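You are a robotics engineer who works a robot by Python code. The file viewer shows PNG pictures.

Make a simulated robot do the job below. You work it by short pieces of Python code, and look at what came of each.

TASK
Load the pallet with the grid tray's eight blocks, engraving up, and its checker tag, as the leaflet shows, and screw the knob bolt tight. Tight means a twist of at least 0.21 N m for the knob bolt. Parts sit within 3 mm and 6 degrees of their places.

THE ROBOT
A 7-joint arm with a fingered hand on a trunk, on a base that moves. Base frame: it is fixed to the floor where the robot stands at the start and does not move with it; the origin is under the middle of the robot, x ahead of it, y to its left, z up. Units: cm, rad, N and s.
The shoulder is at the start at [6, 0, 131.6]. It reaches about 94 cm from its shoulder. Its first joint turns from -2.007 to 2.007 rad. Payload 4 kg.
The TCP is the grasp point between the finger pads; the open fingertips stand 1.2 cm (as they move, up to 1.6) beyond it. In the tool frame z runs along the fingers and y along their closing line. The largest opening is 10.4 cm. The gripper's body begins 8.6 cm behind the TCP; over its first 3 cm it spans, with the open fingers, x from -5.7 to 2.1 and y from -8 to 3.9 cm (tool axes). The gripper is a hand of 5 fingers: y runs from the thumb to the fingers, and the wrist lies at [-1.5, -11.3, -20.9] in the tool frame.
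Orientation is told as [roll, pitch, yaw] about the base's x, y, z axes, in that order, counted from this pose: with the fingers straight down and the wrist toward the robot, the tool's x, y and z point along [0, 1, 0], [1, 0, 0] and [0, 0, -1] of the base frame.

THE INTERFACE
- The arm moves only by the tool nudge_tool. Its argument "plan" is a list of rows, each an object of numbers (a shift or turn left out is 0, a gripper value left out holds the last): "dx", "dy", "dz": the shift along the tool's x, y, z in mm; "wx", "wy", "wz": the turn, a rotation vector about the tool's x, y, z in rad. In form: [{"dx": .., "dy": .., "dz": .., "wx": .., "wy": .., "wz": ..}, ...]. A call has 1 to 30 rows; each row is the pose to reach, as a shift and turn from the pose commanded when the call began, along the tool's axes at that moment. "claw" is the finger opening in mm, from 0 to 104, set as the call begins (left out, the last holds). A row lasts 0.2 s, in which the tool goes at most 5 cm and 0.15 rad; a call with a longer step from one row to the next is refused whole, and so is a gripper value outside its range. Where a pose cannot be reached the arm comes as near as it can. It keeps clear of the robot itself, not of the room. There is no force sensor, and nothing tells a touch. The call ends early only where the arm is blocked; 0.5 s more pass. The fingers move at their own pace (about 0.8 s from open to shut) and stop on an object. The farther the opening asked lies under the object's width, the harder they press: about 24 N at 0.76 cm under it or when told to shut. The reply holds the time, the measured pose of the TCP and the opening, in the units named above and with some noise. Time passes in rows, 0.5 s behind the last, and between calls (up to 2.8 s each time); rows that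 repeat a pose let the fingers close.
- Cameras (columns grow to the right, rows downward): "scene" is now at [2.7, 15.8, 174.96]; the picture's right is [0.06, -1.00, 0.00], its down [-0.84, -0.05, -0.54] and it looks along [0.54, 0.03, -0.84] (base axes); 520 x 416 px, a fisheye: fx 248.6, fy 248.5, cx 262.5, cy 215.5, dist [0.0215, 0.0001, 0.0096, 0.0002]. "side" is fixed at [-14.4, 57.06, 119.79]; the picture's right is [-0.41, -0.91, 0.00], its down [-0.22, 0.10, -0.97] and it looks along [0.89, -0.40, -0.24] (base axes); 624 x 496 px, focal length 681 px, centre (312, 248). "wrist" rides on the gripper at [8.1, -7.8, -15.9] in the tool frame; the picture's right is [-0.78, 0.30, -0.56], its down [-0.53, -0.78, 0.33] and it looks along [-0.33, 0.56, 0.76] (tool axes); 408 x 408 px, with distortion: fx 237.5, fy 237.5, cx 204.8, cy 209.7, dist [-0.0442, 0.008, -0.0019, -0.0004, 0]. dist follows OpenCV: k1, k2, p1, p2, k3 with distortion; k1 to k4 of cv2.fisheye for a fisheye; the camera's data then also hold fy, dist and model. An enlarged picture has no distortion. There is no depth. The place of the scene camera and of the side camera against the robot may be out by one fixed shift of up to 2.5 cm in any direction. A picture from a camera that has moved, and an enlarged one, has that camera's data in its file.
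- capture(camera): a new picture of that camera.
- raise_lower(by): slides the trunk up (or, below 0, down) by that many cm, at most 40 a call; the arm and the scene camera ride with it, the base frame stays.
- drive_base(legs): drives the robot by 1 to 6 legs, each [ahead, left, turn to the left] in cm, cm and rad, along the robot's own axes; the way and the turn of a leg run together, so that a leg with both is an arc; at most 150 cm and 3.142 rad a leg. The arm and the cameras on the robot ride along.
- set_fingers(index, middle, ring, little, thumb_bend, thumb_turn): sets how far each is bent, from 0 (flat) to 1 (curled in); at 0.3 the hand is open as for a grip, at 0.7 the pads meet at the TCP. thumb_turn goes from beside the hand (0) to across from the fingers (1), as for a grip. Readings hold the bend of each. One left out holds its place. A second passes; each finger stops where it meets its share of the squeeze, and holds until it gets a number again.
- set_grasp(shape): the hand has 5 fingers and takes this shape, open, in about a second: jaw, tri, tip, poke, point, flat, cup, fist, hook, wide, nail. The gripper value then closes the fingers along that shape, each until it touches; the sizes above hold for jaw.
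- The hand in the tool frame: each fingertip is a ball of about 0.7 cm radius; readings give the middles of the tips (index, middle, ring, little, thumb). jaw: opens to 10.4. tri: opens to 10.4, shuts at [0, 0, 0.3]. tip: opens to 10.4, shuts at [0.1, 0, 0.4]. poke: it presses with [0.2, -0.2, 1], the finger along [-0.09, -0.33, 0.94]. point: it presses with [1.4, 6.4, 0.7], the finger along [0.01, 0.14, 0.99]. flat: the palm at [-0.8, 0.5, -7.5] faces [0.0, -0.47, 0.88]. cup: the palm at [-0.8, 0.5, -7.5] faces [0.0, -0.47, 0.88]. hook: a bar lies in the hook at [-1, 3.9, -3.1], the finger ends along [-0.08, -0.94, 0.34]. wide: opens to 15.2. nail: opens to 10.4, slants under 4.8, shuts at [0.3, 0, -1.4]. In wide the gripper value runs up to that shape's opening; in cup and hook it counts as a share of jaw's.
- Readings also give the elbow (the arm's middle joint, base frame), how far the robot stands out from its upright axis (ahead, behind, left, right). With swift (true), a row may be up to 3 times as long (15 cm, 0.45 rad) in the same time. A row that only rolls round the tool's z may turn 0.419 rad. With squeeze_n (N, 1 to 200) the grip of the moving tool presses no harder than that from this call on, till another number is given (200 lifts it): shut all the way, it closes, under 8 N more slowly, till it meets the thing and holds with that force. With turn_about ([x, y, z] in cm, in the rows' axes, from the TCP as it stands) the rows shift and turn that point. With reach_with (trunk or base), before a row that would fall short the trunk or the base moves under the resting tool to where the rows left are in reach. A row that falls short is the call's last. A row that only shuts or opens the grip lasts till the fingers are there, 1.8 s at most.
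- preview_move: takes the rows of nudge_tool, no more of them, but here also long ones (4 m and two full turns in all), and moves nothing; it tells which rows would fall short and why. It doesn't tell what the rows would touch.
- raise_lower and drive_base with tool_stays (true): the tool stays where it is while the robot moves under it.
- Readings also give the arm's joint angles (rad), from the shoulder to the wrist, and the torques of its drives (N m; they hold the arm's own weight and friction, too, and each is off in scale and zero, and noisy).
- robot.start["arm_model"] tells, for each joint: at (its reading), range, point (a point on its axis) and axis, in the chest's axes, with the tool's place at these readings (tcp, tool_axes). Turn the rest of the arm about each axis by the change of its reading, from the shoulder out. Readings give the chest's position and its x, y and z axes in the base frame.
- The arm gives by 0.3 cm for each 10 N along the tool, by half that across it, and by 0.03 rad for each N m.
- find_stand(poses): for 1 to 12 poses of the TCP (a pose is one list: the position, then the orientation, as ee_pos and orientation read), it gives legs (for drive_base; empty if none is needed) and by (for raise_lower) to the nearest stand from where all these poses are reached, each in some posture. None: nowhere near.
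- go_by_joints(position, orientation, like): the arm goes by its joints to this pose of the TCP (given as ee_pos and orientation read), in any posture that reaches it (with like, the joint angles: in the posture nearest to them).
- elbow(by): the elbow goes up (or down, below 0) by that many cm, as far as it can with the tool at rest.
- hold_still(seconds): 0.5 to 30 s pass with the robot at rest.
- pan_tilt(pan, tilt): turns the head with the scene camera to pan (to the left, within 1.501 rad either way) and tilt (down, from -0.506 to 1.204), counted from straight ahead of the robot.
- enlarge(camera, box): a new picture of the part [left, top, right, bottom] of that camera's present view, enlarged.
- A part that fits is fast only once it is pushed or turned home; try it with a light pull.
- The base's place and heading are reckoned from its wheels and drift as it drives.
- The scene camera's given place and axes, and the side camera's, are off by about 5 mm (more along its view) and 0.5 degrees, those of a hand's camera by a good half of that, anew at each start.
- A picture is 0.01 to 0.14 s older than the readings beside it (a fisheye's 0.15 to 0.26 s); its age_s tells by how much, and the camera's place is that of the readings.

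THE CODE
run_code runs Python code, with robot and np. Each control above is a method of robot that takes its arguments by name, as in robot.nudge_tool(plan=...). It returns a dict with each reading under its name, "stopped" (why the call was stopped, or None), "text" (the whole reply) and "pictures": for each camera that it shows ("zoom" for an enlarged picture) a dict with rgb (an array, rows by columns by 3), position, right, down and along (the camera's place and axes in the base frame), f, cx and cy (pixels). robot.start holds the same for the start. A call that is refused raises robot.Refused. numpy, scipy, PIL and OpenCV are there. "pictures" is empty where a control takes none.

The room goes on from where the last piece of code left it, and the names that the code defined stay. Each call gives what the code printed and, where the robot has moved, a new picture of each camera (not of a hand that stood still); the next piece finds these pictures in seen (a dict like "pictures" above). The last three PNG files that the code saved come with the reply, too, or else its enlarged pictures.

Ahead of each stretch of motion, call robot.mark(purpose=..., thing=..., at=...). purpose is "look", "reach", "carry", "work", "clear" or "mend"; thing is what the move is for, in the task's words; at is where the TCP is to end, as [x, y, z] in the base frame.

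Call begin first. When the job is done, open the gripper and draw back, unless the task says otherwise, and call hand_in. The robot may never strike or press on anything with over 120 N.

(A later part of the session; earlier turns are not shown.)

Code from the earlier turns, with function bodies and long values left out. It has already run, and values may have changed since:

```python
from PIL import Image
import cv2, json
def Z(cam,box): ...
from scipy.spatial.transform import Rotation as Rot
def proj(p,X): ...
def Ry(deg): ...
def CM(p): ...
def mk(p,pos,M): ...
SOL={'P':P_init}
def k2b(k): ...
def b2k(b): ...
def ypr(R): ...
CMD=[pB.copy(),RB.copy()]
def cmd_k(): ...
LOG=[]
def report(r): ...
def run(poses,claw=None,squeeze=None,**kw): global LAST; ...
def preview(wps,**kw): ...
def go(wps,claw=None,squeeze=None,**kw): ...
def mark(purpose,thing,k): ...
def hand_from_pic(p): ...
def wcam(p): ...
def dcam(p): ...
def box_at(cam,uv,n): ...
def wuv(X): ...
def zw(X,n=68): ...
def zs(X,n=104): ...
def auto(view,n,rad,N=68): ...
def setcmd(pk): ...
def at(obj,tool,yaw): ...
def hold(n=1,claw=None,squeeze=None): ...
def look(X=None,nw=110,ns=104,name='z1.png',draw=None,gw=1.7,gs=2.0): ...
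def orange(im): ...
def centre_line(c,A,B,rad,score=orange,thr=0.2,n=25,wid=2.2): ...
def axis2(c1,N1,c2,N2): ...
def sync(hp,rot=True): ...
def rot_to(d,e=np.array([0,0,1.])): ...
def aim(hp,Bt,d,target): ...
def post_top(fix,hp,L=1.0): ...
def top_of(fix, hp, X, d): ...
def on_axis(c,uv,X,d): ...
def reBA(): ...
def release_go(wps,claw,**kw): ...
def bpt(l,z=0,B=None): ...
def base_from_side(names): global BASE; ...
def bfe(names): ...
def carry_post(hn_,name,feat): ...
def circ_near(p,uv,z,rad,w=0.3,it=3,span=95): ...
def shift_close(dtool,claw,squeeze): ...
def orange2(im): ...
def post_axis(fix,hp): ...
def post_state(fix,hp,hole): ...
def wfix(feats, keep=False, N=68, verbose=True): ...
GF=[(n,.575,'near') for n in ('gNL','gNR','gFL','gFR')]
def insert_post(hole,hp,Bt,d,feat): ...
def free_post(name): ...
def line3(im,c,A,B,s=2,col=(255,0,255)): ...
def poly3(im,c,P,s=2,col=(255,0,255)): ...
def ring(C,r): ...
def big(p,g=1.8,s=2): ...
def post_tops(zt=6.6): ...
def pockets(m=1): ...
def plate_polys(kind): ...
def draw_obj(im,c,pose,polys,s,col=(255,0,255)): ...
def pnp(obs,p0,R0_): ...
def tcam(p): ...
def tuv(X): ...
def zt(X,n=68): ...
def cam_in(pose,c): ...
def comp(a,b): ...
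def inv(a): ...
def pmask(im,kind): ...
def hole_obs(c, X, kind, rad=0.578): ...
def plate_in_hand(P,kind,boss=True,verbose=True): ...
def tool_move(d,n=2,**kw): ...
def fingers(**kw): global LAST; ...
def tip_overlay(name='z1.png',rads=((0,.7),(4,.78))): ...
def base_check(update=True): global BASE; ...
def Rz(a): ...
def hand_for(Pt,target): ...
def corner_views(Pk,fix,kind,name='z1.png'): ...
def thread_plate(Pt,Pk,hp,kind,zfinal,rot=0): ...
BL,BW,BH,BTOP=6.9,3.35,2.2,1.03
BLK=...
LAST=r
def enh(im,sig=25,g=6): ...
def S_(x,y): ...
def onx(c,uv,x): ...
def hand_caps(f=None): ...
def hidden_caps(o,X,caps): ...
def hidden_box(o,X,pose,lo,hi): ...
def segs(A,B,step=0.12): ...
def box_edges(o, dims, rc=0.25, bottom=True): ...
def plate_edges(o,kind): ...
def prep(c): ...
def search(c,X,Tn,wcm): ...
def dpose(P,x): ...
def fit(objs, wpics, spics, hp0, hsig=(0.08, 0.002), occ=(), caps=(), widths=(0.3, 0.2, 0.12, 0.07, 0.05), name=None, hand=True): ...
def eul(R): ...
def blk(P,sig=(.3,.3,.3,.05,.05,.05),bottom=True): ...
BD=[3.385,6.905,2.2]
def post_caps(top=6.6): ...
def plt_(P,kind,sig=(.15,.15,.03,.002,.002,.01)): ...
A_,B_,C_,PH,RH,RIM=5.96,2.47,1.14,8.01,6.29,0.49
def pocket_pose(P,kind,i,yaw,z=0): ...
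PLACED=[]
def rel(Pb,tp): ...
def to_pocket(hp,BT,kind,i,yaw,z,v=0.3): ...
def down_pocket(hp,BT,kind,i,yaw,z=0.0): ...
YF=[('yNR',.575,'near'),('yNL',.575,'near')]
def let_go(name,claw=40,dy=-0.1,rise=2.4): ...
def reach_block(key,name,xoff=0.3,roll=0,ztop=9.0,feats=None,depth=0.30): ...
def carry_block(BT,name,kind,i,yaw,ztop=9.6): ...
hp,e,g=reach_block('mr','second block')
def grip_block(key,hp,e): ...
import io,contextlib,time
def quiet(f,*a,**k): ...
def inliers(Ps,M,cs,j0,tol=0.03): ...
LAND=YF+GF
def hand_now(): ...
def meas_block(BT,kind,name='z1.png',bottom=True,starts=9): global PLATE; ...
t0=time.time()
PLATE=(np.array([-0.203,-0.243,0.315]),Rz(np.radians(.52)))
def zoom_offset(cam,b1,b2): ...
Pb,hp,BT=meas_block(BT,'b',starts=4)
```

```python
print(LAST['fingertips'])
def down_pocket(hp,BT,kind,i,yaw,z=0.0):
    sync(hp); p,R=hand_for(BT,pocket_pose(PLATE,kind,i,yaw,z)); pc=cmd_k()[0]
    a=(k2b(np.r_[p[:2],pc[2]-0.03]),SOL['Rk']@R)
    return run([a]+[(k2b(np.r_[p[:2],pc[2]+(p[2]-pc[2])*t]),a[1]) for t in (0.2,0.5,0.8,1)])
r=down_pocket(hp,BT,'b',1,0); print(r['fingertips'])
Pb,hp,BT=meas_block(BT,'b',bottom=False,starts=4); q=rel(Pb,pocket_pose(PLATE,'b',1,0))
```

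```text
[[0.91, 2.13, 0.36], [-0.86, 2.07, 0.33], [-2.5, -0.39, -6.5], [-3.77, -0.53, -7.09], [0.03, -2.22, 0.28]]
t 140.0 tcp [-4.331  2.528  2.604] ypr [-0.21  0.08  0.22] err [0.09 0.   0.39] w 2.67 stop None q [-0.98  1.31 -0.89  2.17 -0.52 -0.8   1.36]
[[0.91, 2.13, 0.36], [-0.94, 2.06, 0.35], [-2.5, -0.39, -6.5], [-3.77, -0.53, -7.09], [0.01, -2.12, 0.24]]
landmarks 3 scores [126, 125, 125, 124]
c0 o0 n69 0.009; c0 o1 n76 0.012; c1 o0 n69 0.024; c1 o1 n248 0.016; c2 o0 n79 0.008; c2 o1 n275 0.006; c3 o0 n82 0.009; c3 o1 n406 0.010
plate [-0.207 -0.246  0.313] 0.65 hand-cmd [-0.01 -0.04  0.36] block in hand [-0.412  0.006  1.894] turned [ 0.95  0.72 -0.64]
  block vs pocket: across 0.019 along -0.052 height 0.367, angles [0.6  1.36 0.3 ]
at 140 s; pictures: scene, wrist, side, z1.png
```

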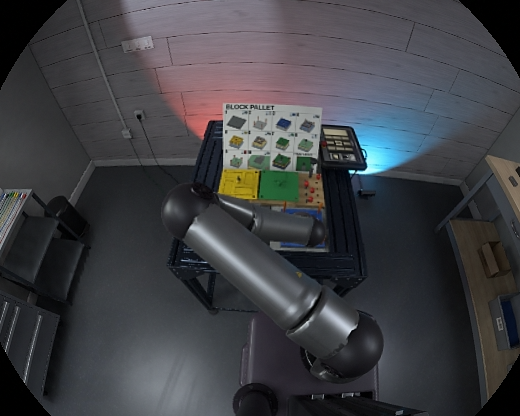

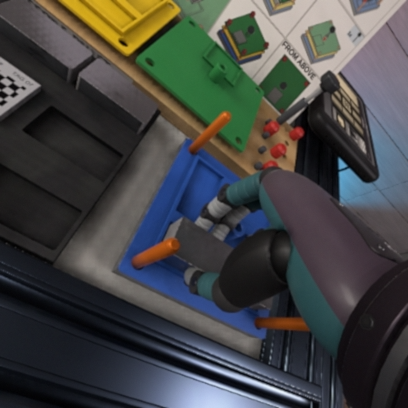

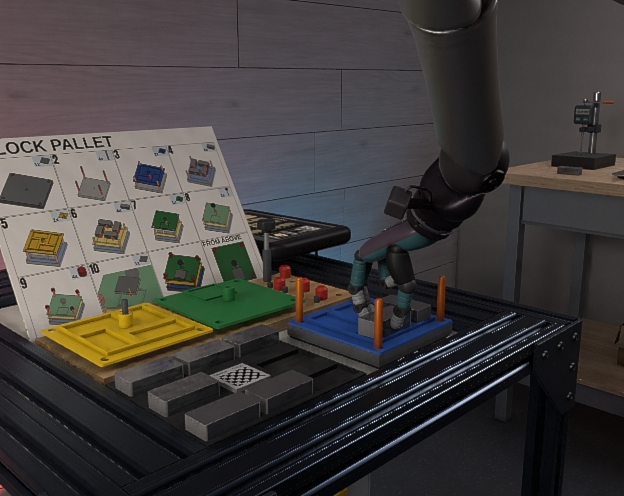

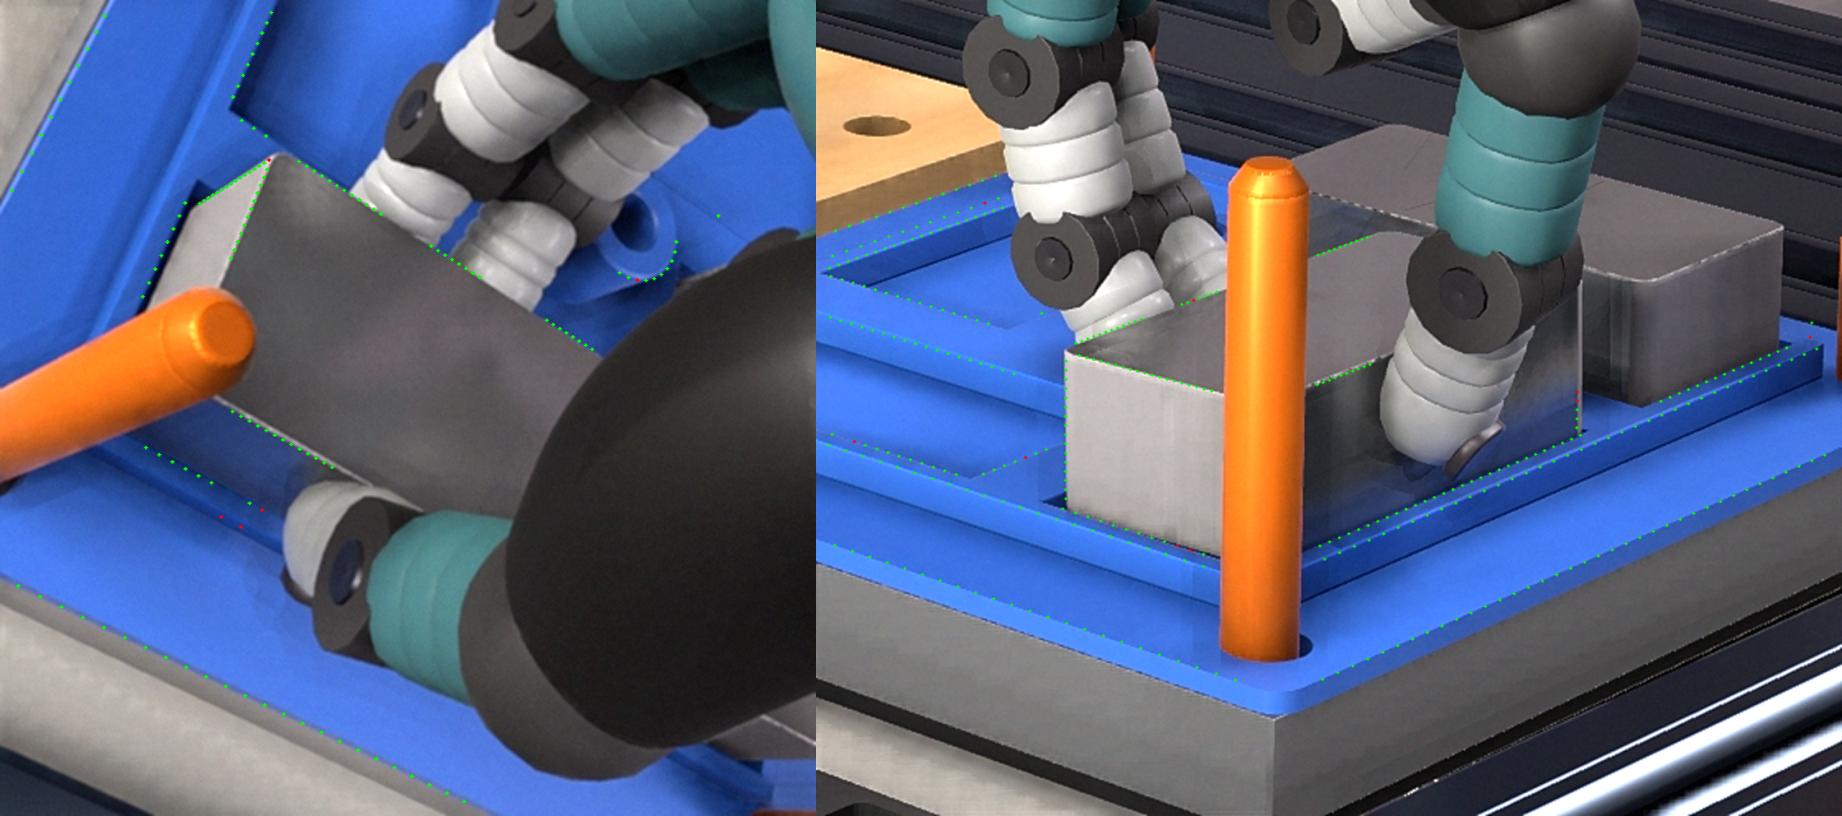

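```python
import inspect
Pb,hp,BT=meas_block(BT,'b',bottom=False,starts=6)
q=rel(Pb,pocket_pose(PLATE,'b',1,0))
print(cmd_k()[0],hp[0],ypr(hp[1]), LAST['width'])
X=Pb[0]
a=zw(X+[0,0,0.5],100); b=zs(X+[0,0,0.6],75)
Image.fromarray(np.hstack([big(a,2.2),cv2.resize(big(b,2.0),(1026,816))])).save('z2.png')
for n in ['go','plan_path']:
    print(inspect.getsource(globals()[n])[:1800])
```

```text
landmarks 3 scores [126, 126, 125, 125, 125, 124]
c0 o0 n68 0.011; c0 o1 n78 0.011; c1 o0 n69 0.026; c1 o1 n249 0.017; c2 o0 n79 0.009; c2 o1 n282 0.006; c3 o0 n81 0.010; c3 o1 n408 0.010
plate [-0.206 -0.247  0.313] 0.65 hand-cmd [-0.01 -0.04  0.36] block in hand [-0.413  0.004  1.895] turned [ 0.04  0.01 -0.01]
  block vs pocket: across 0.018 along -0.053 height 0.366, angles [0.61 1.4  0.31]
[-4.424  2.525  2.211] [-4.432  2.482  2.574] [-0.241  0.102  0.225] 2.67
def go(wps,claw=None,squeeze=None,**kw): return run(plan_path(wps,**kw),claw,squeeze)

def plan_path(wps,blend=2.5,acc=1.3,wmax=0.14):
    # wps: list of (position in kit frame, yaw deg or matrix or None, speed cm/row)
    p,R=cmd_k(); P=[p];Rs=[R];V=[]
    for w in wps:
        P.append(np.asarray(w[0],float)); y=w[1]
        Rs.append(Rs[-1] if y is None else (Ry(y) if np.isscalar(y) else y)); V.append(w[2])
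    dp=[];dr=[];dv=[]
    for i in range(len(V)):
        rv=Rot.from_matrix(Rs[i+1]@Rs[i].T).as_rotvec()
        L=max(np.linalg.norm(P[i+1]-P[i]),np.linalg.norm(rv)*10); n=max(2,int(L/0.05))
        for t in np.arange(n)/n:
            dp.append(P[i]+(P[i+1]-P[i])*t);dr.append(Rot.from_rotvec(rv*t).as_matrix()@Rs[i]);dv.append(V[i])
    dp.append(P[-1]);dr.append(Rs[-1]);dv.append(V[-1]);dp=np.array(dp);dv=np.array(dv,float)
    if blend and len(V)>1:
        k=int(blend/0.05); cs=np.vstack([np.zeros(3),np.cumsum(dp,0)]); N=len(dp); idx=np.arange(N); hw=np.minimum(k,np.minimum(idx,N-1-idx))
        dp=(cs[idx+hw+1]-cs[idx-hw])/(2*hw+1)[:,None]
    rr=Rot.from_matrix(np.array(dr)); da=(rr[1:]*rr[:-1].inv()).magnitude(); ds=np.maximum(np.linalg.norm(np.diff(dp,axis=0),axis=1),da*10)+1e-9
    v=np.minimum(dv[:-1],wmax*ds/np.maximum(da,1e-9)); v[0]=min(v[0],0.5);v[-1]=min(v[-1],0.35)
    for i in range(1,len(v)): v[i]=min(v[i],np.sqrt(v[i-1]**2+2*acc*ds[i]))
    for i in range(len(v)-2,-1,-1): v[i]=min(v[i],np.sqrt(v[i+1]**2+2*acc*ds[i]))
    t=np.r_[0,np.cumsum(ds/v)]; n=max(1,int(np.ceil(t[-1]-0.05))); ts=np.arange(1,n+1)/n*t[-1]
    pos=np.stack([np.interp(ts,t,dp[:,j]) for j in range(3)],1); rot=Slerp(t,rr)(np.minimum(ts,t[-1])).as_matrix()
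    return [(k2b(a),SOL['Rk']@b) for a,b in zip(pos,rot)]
at 140 s; pictures: z1.png, z2.png
```

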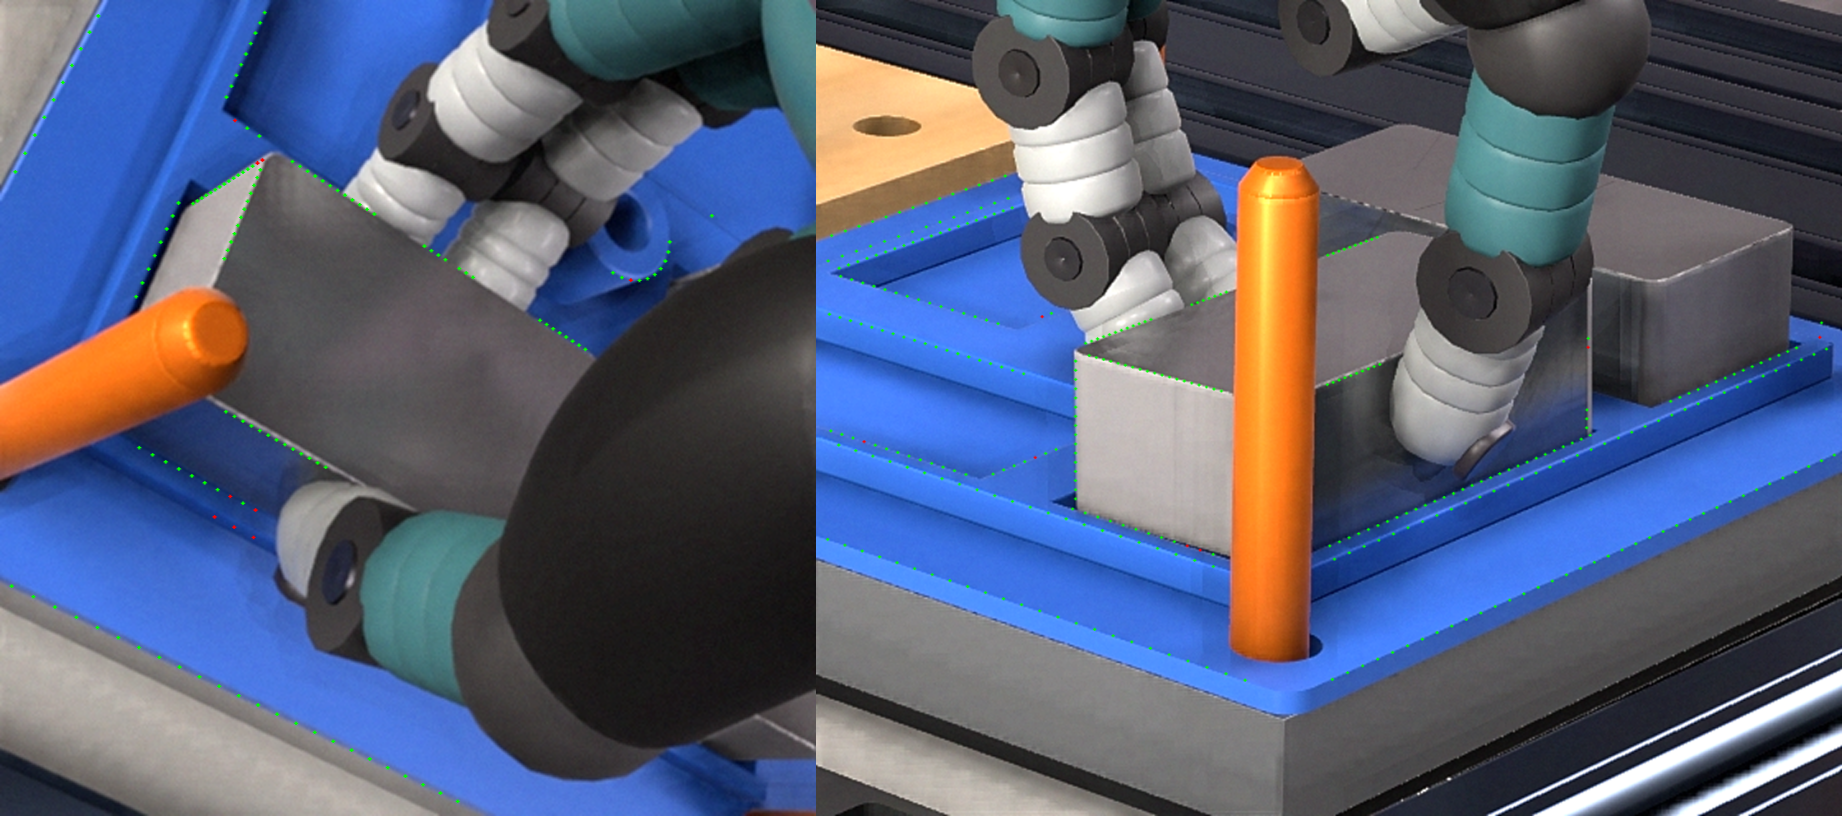

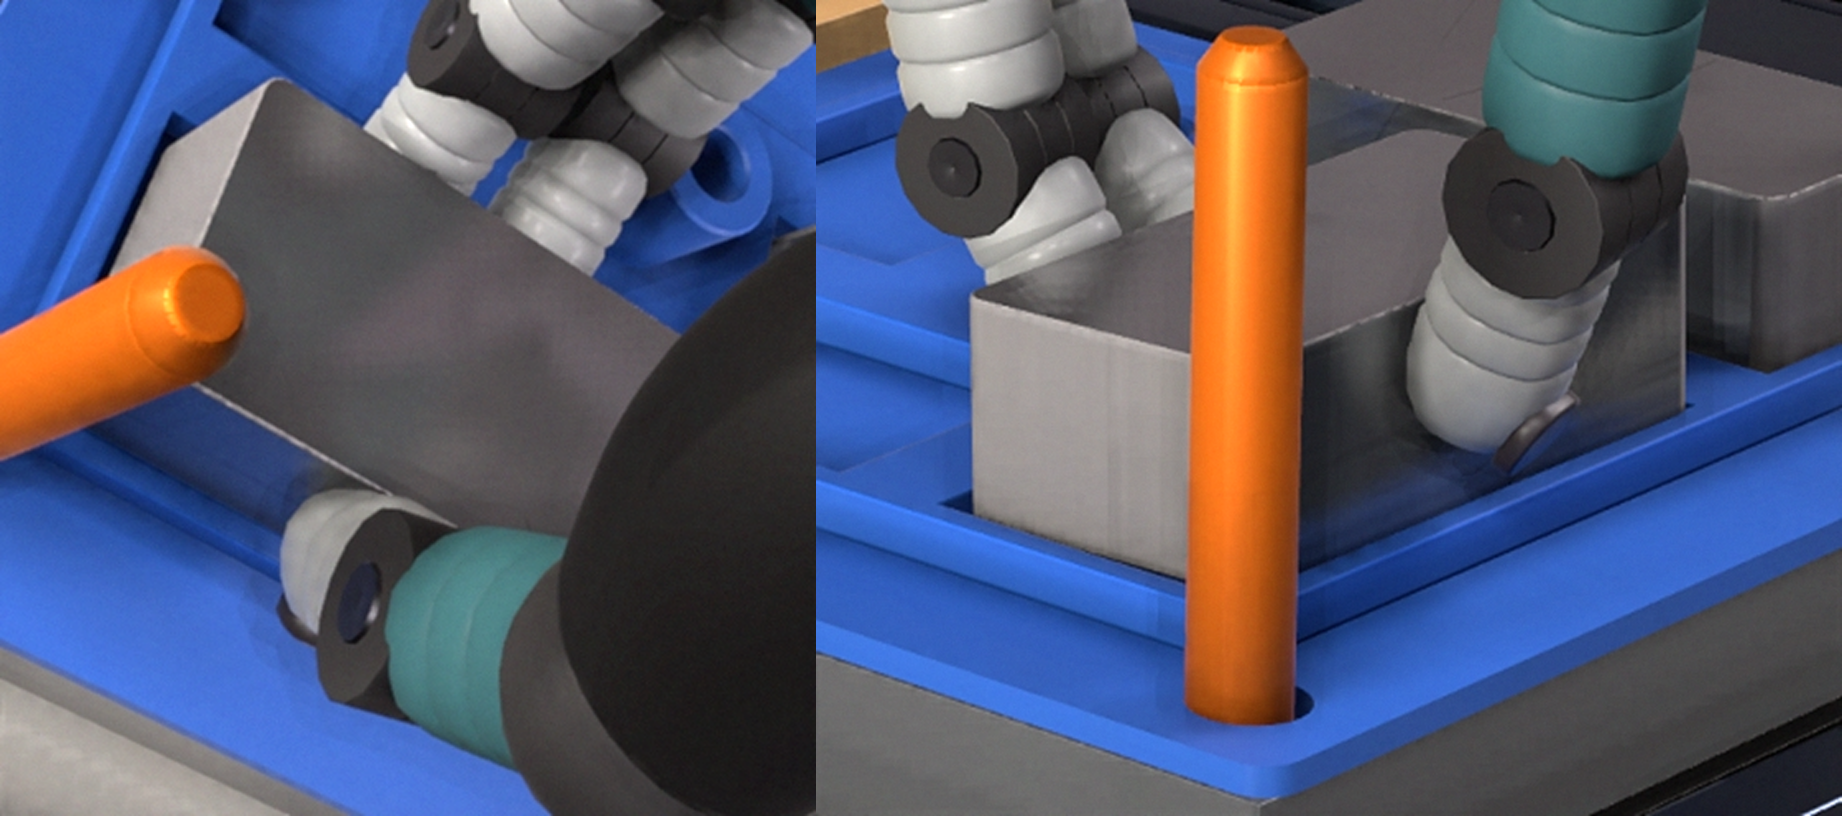

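```python
for c,R,r in LOG[-12:]:
    print(b2k(c).round(2), b2k(np.array(r['ee_pos'])).round(2), r['width'], r['fingertips'][0],r['fingertips'][1],r['fingertips'][2],r['fingertips'][4])
print(LAST.keys())
Xb=PLATE[0]+[0,0.6,2.2]
a=zw(Xb,68); b=zs(Xb,60); c=zt(Xb,40)
def dr(im,cam,s):
    for z in (2.2,0.49):
        th=np.linspace(0,2*np.pi,40); P=PLATE[0]+np.c_[0.89*np.cos(th),0.89*np.sin(th),np.full(40,z)]
        for q in proj(cam,P): cv2.circle(im,(int(q[0]*s),int(q[1]*s)),1,(0,255,0),-1)
A=big(a,2.0);dr(A,wcam(a),2)
B=big(b,2.0);dr(B,dcam(b),2)
Image.fromarray(np.hstack([A,cv2.resize(B,(1026,816))])).save('z1.png')
Image.fromarray(big(c,1.5)).save('z2.png')
```

```text
[-7.06 15.6   0.68] [-7.2  15.47  0.6 ] 2.6 [0.81, 2.0, 0.35] [-0.8, 1.97, 0.43] [-2.51, -0.65, -6.19] [-0.01, -2.29, 0.28]
[-7.06 15.6   4.18] [-7.04 15.47  4.15] 2.55 [0.81, 2.0, 0.35] [-0.8, 1.97, 0.43] [-2.5, -0.56, -6.49] [-0.01, -2.29, 0.28]
[-5. 11. 15.] [-4.8  10.99 14.94] 2.45 [0.8, 1.98, 0.36] [-1.02, 2.06, 0.47] [-2.5, -0.56, -6.49] [-0.01, -2.29, 0.28]
[-2.58 -4.37  3.3 ] [-2.52 -4.31  3.11] 2.45 [0.8, 1.98, 0.36] [-1.02, 2.0, 0.51] [-2.5, -0.56, -6.49] [-0.01, -2.29, 0.28]
[-2.63 -4.34  2.78] [-2.66 -4.5   2.91] 2.45 [0.8, 1.98, 0.36] [-1.02, 2.0, 0.51] [-2.5, -0.56, -6.49] [-0.01, -2.29, 0.28]
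[-2.64 -4.36  2.14] [-2.41 -4.23  2.07] 2.45 [0.8, 1.98, 0.36] [-1.02, 2.0, 0.51] [-2.5, -0.56, -6.49] [-0.01, -2.29, 0.28]
[-2.64 -4.46  4.54] [-2.48 -4.48  4.53] 3.99 [0.92, 2.7, 0.37] [-0.92, 2.73, 0.35] [-2.5, -0.74, -5.61] [-0.03, -2.78, 0.28]
[-0.39 15.88  0.73] [-0.26 15.85  0.81] 4.47 [0.91, 3.02, 0.43] [-0.94, 3.02, 0.42] [-2.5, -0.74, -5.61] [0.0, -2.96, 0.3]
[-0.39 15.88  0.73] [-0.44 15.95  0.74] 3.07 [0.91, 2.13, 0.36] [-0.8, 2.15, 0.4] [-2.5, -0.74, -5.61] [0.04, -2.28, 0.32]
[-4.36  2.43  3.26] [-4.34  2.58  3.24] 2.68 [0.91, 2.13, 0.36] [-0.9, 2.15, 0.33] [-2.48, -0.5, -6.48] [-0.17, -2.19, 0.3]
[-4.42  2.57  2.88] [-4.4   2.57  2.76] 2.66 [0.91, 2.13, 0.36] [-0.86, 2.07, 0.33] [-2.5, -0.39, -6.5] [0.03, -2.22, 0.28]
[-4.42  2.52  2.21] [-4.33  2.53  2.6 ] 2.67 [0.91, 2.13, 0.36] [-0.94, 2.06, 0.35] [-2.5, -0.39, -6.5] [0.01, -2.12, 0.24]
dict_keys(['stopped', 'text', 'time', 'ee_pos', 'orientation', 'width', 'shape', 'bend', 'fingertips', 'joint angles', 'joint torques', 'elbow', "joints allow a turn about the tool's z of", 'trunk travel left (down, up)', 'robot x, y, heading', 'stands out', 'chest position', 'chest axes', 'head pan, tilt', 'pictures'])
at 140 s; pictures: z1.png, z2.png
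```

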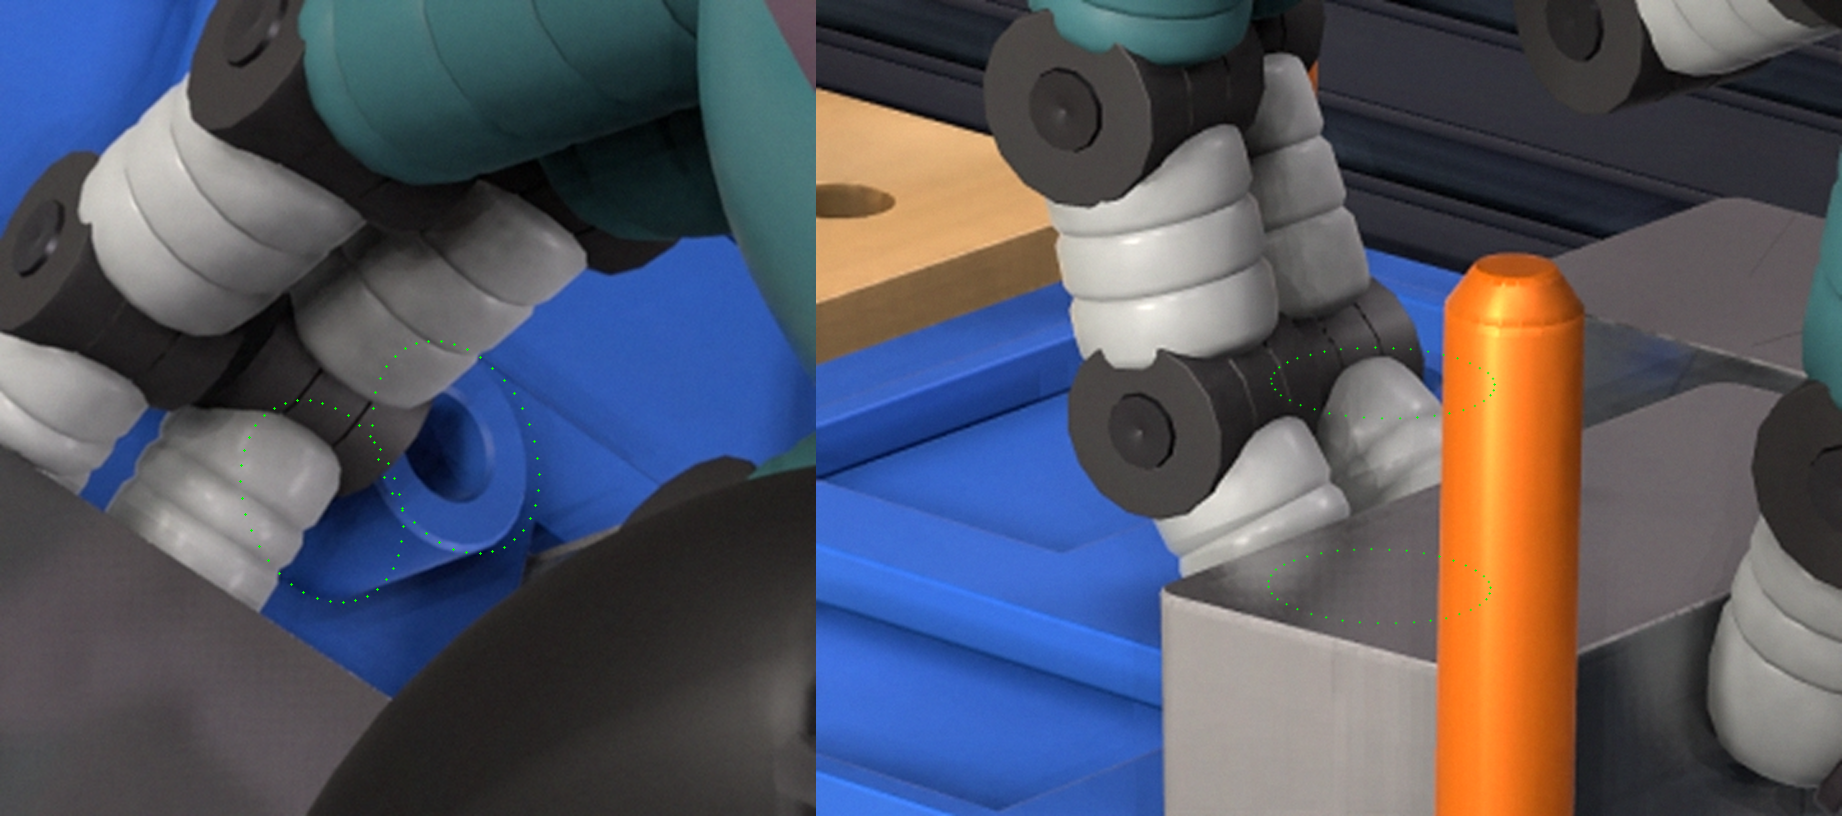

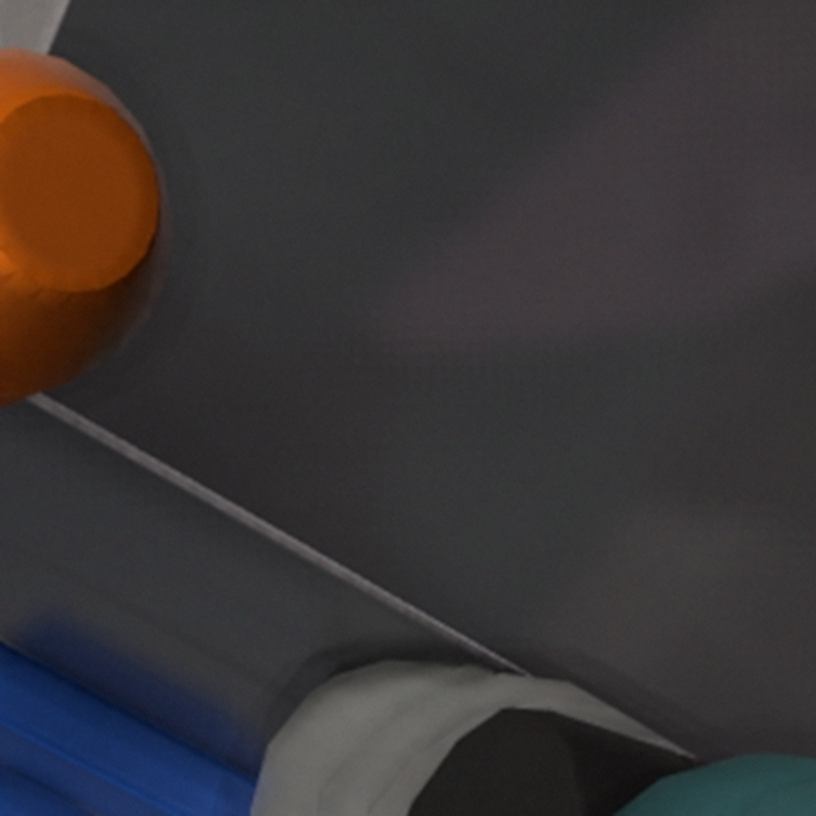

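```python
mark('carry','second block',hp[0]+[0.06,0.03,-0.37])
R0=Rz(np.radians(-0.3))@hp[1]; p0=hp[0].copy()
seq=[(0.02,0.02,0.0),(0.10,0.04,-0.02),(0.10,0.04,-0.15),(0.05,0.04,-0.33),(0.03,0.04,-0.39)]
r=run([(k2b(p0+d),SOL['Rk']@R0) for d in seq])
Pb,hp,BT=meas_block(BT,'b',bottom=False,starts=6)
q=rel(Pb,pocket_pose(PLATE,'b',1,0))
```

```text
t 141.4 tcp [-4.338  2.594  2.484] ypr [-0.32  0.37 -0.58] err [0.06 0.07 0.3 ] w 2.7 stop None q [-0.97  1.31 -0.89  2.16 -0.53 -0.78  1.36]
landmarks 4 scores [126, 126, 125, 125, 125, 123]
c0 o0 n71 0.007; c0 o1 n80 0.007; c1 o0 n70 0.027; c1 o1 n255 0.017; c2 o0 n80 0.006; c2 o1 n278 0.006; c3 o0 n82 0.009; c3 o1 n409 0.010
plate [-0.209 -0.24   0.315] 0.62 hand-cmd [ 0.   -0.    0.32] block in hand [-0.444 -0.009  1.867] turned [ 1.3   0.07 -0.7 ]
  block vs pocket: across 0.025 along -0.060 height 0.322, angles [0.63 2.94 0.37]
at 141 s; pictures: scene, wrist, side, z1.png
```

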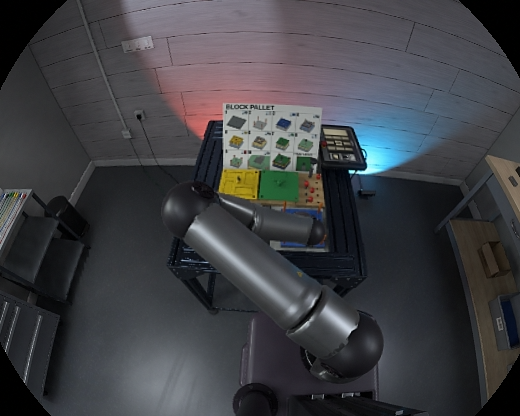

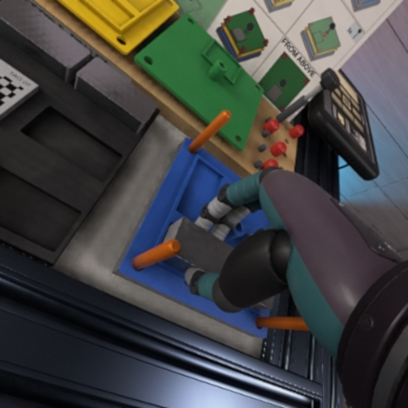

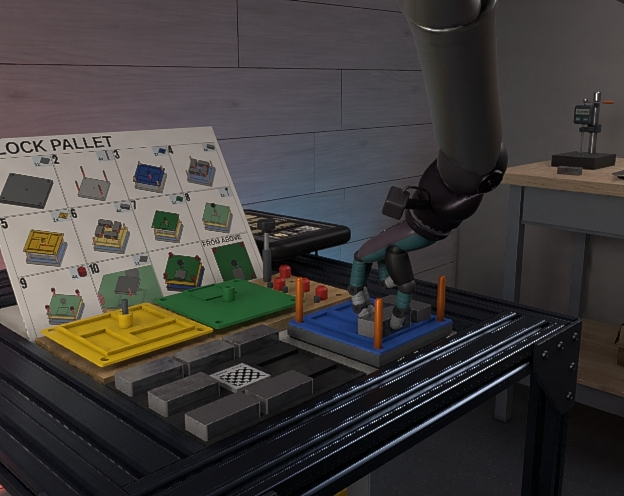

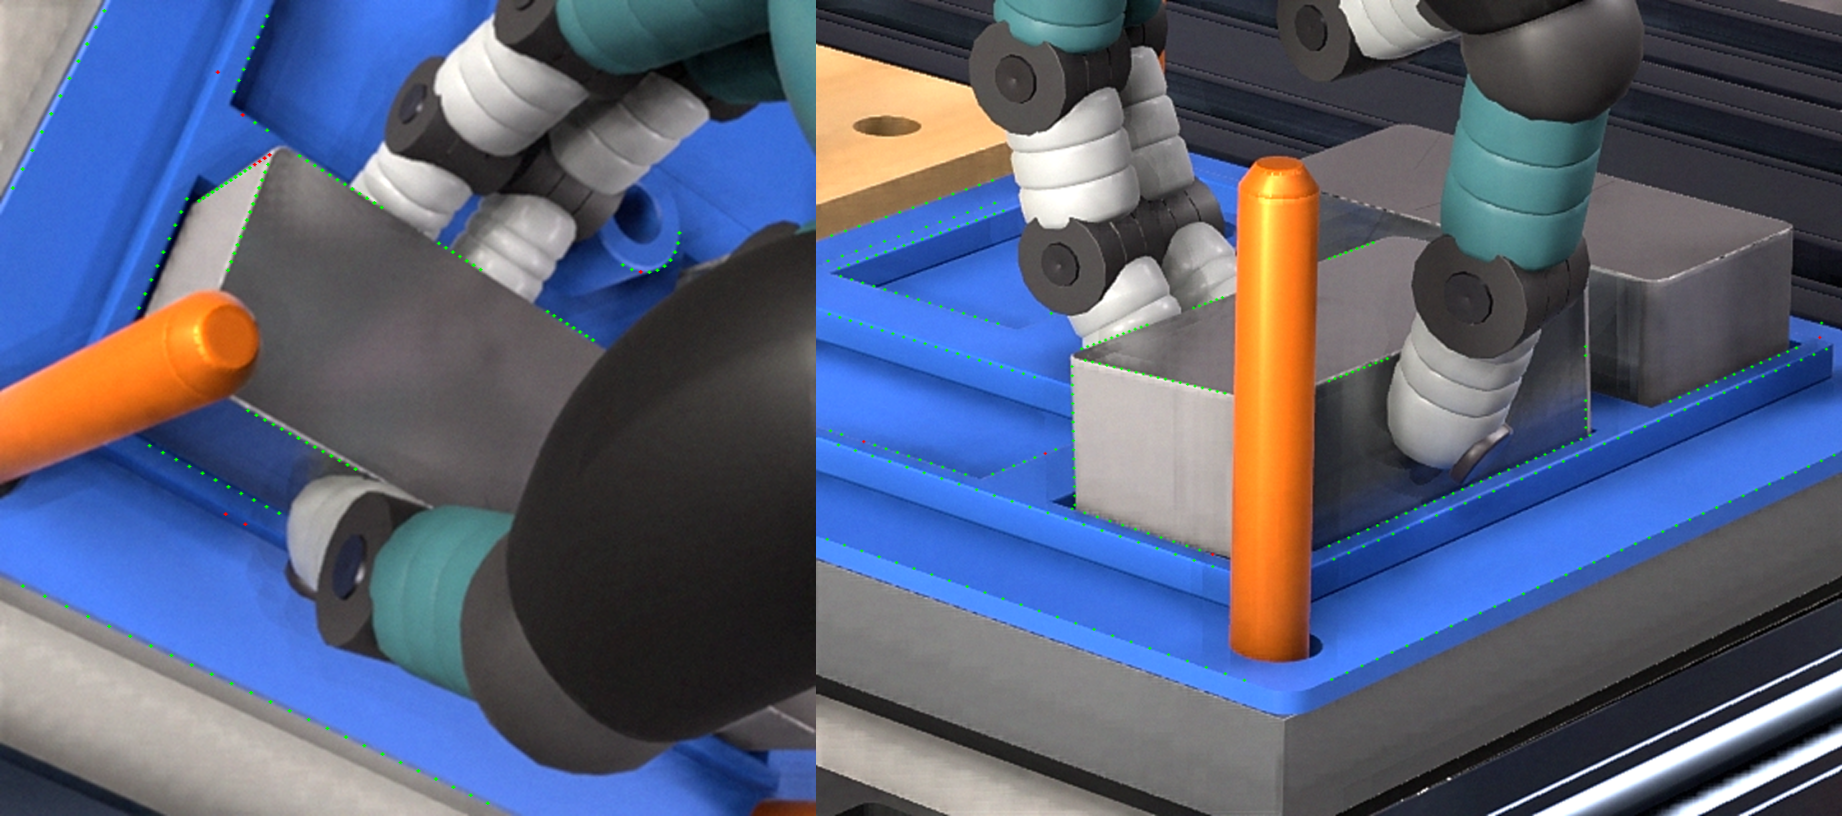

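```python
tp=pocket_pose(PLATE,'b',1,0); print(tp[0], np.array(pockets(1)[1]), RIM, RH, BD)
fix,hpx=wfix(YF+GF[:2],verbose=False)
def outl(im,cam,s):
    (a0,b0),(a1,b1)=pockets(1)[1]
    for P,pts,col in [(PLATE,[(a0,b0,RIM),(a1,b0,RIM),(a1,b1,RIM),(a0,b1,RIM)],(0,255,0)),(Pb,[(sx*BD[0]/2,sy*BD[1]/2,0) for sx,sy in [(-1,-1),(1,-1),(1,1),(-1,1)]],(255,0,0))]:
        pts=np.array(pts,float)
        for i in range(4):
            L=np.linspace(pts[i],pts[(i+1)%4],int(np.linalg.norm(pts[i]-pts[(i+1)%4])/0.1))
            for q in proj(cam,P[0]+L@P[1].T): cv2.circle(im,(int(q[0]*s*16),int(q[1]*s*16)),16,col,-1,cv2.LINE_AA,4)
a=zw(tp[0]+[0.3,3.4,0.5],68); A=big(a,2.4,3); outl(A,cam_in(a,hp) if False else fix(a),3)
Image.fromarray(A).save('z1.png')
b=zs(tp[0]+[-0.5,1,0.5],70); B=big(b,2.6,3); outl(B,dcam(b),3); Image.fromarray(B).save('z2.png')
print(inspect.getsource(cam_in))
```

```text
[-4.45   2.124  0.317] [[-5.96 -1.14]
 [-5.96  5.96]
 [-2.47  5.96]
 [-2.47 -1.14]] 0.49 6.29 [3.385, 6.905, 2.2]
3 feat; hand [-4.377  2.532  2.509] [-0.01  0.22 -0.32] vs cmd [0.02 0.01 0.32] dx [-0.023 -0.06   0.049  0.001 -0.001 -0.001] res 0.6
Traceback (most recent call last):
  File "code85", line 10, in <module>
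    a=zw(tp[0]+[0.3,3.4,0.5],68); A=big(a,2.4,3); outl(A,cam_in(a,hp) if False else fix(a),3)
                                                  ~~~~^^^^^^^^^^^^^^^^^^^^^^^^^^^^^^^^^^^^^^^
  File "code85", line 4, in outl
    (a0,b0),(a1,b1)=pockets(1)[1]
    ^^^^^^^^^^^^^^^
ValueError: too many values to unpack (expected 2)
at 141 s; pictures: 962_zoom.png, 965_zoom.png, 968_zoom.png
```

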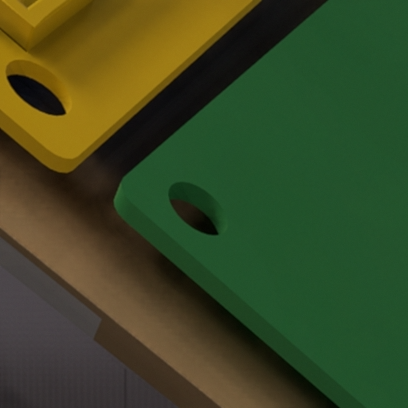

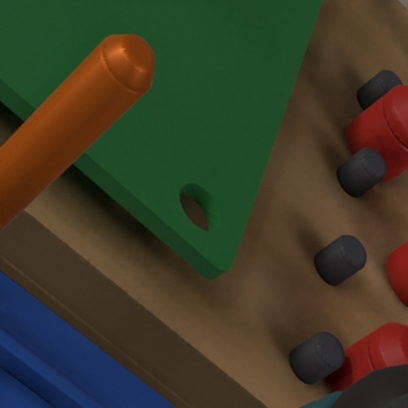

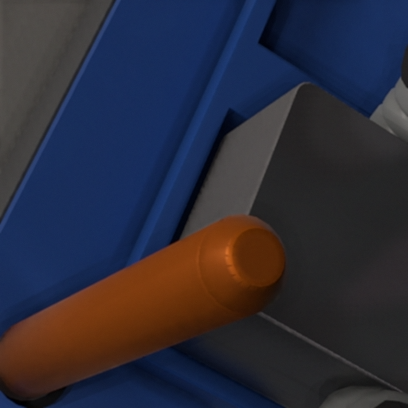

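```python
def outl(im,cam,s,kind='b',i=1):
    pk=np.array(pockets(1 if kind=='b' else -1)[i])
    for P,pts,col in [(PLATE,np.c_[pk,np.full(4,RIM)],(0,255,0)),(Pb,[(sx*BD[0]/2,sy*BD[1]/2,0) for sx,sy in [(-1,-1),(1,-1),(1,1),(-1,1)]],(255,0,0))]:
        pts=np.array(pts,float)
        for k in range(4):
            L=np.linspace(pts[k],pts[(k+1)%4],int(np.linalg.norm(pts[k]-pts[(k+1)%4])/0.15))
            for q in proj(cam,P[0]+L@P[1].T): cv2.circle(im,(int(q[0]*s*16),int(q[1]*s*16)),20,col,-1,cv2.LINE_AA,4)
a=zw(tp[0]+[0.0,3.0,0.5],68); A=big(a,2.4,3); outl(A,mk(a,hp[0]+hp[1]@SOL['wp'],hp[1]@SOL['wm']) if False else fix(a),3)
Image.fromarray(A).save('z1.png')
b=zs(tp[0]+[-0.5,1,0.5],70); B=big(b,2.6,3); outl(B,dcam(b),3); Image.fromarray(B).save('z2.png')
```

```text
at 141 s; pictures: z1.png, z2.png
```

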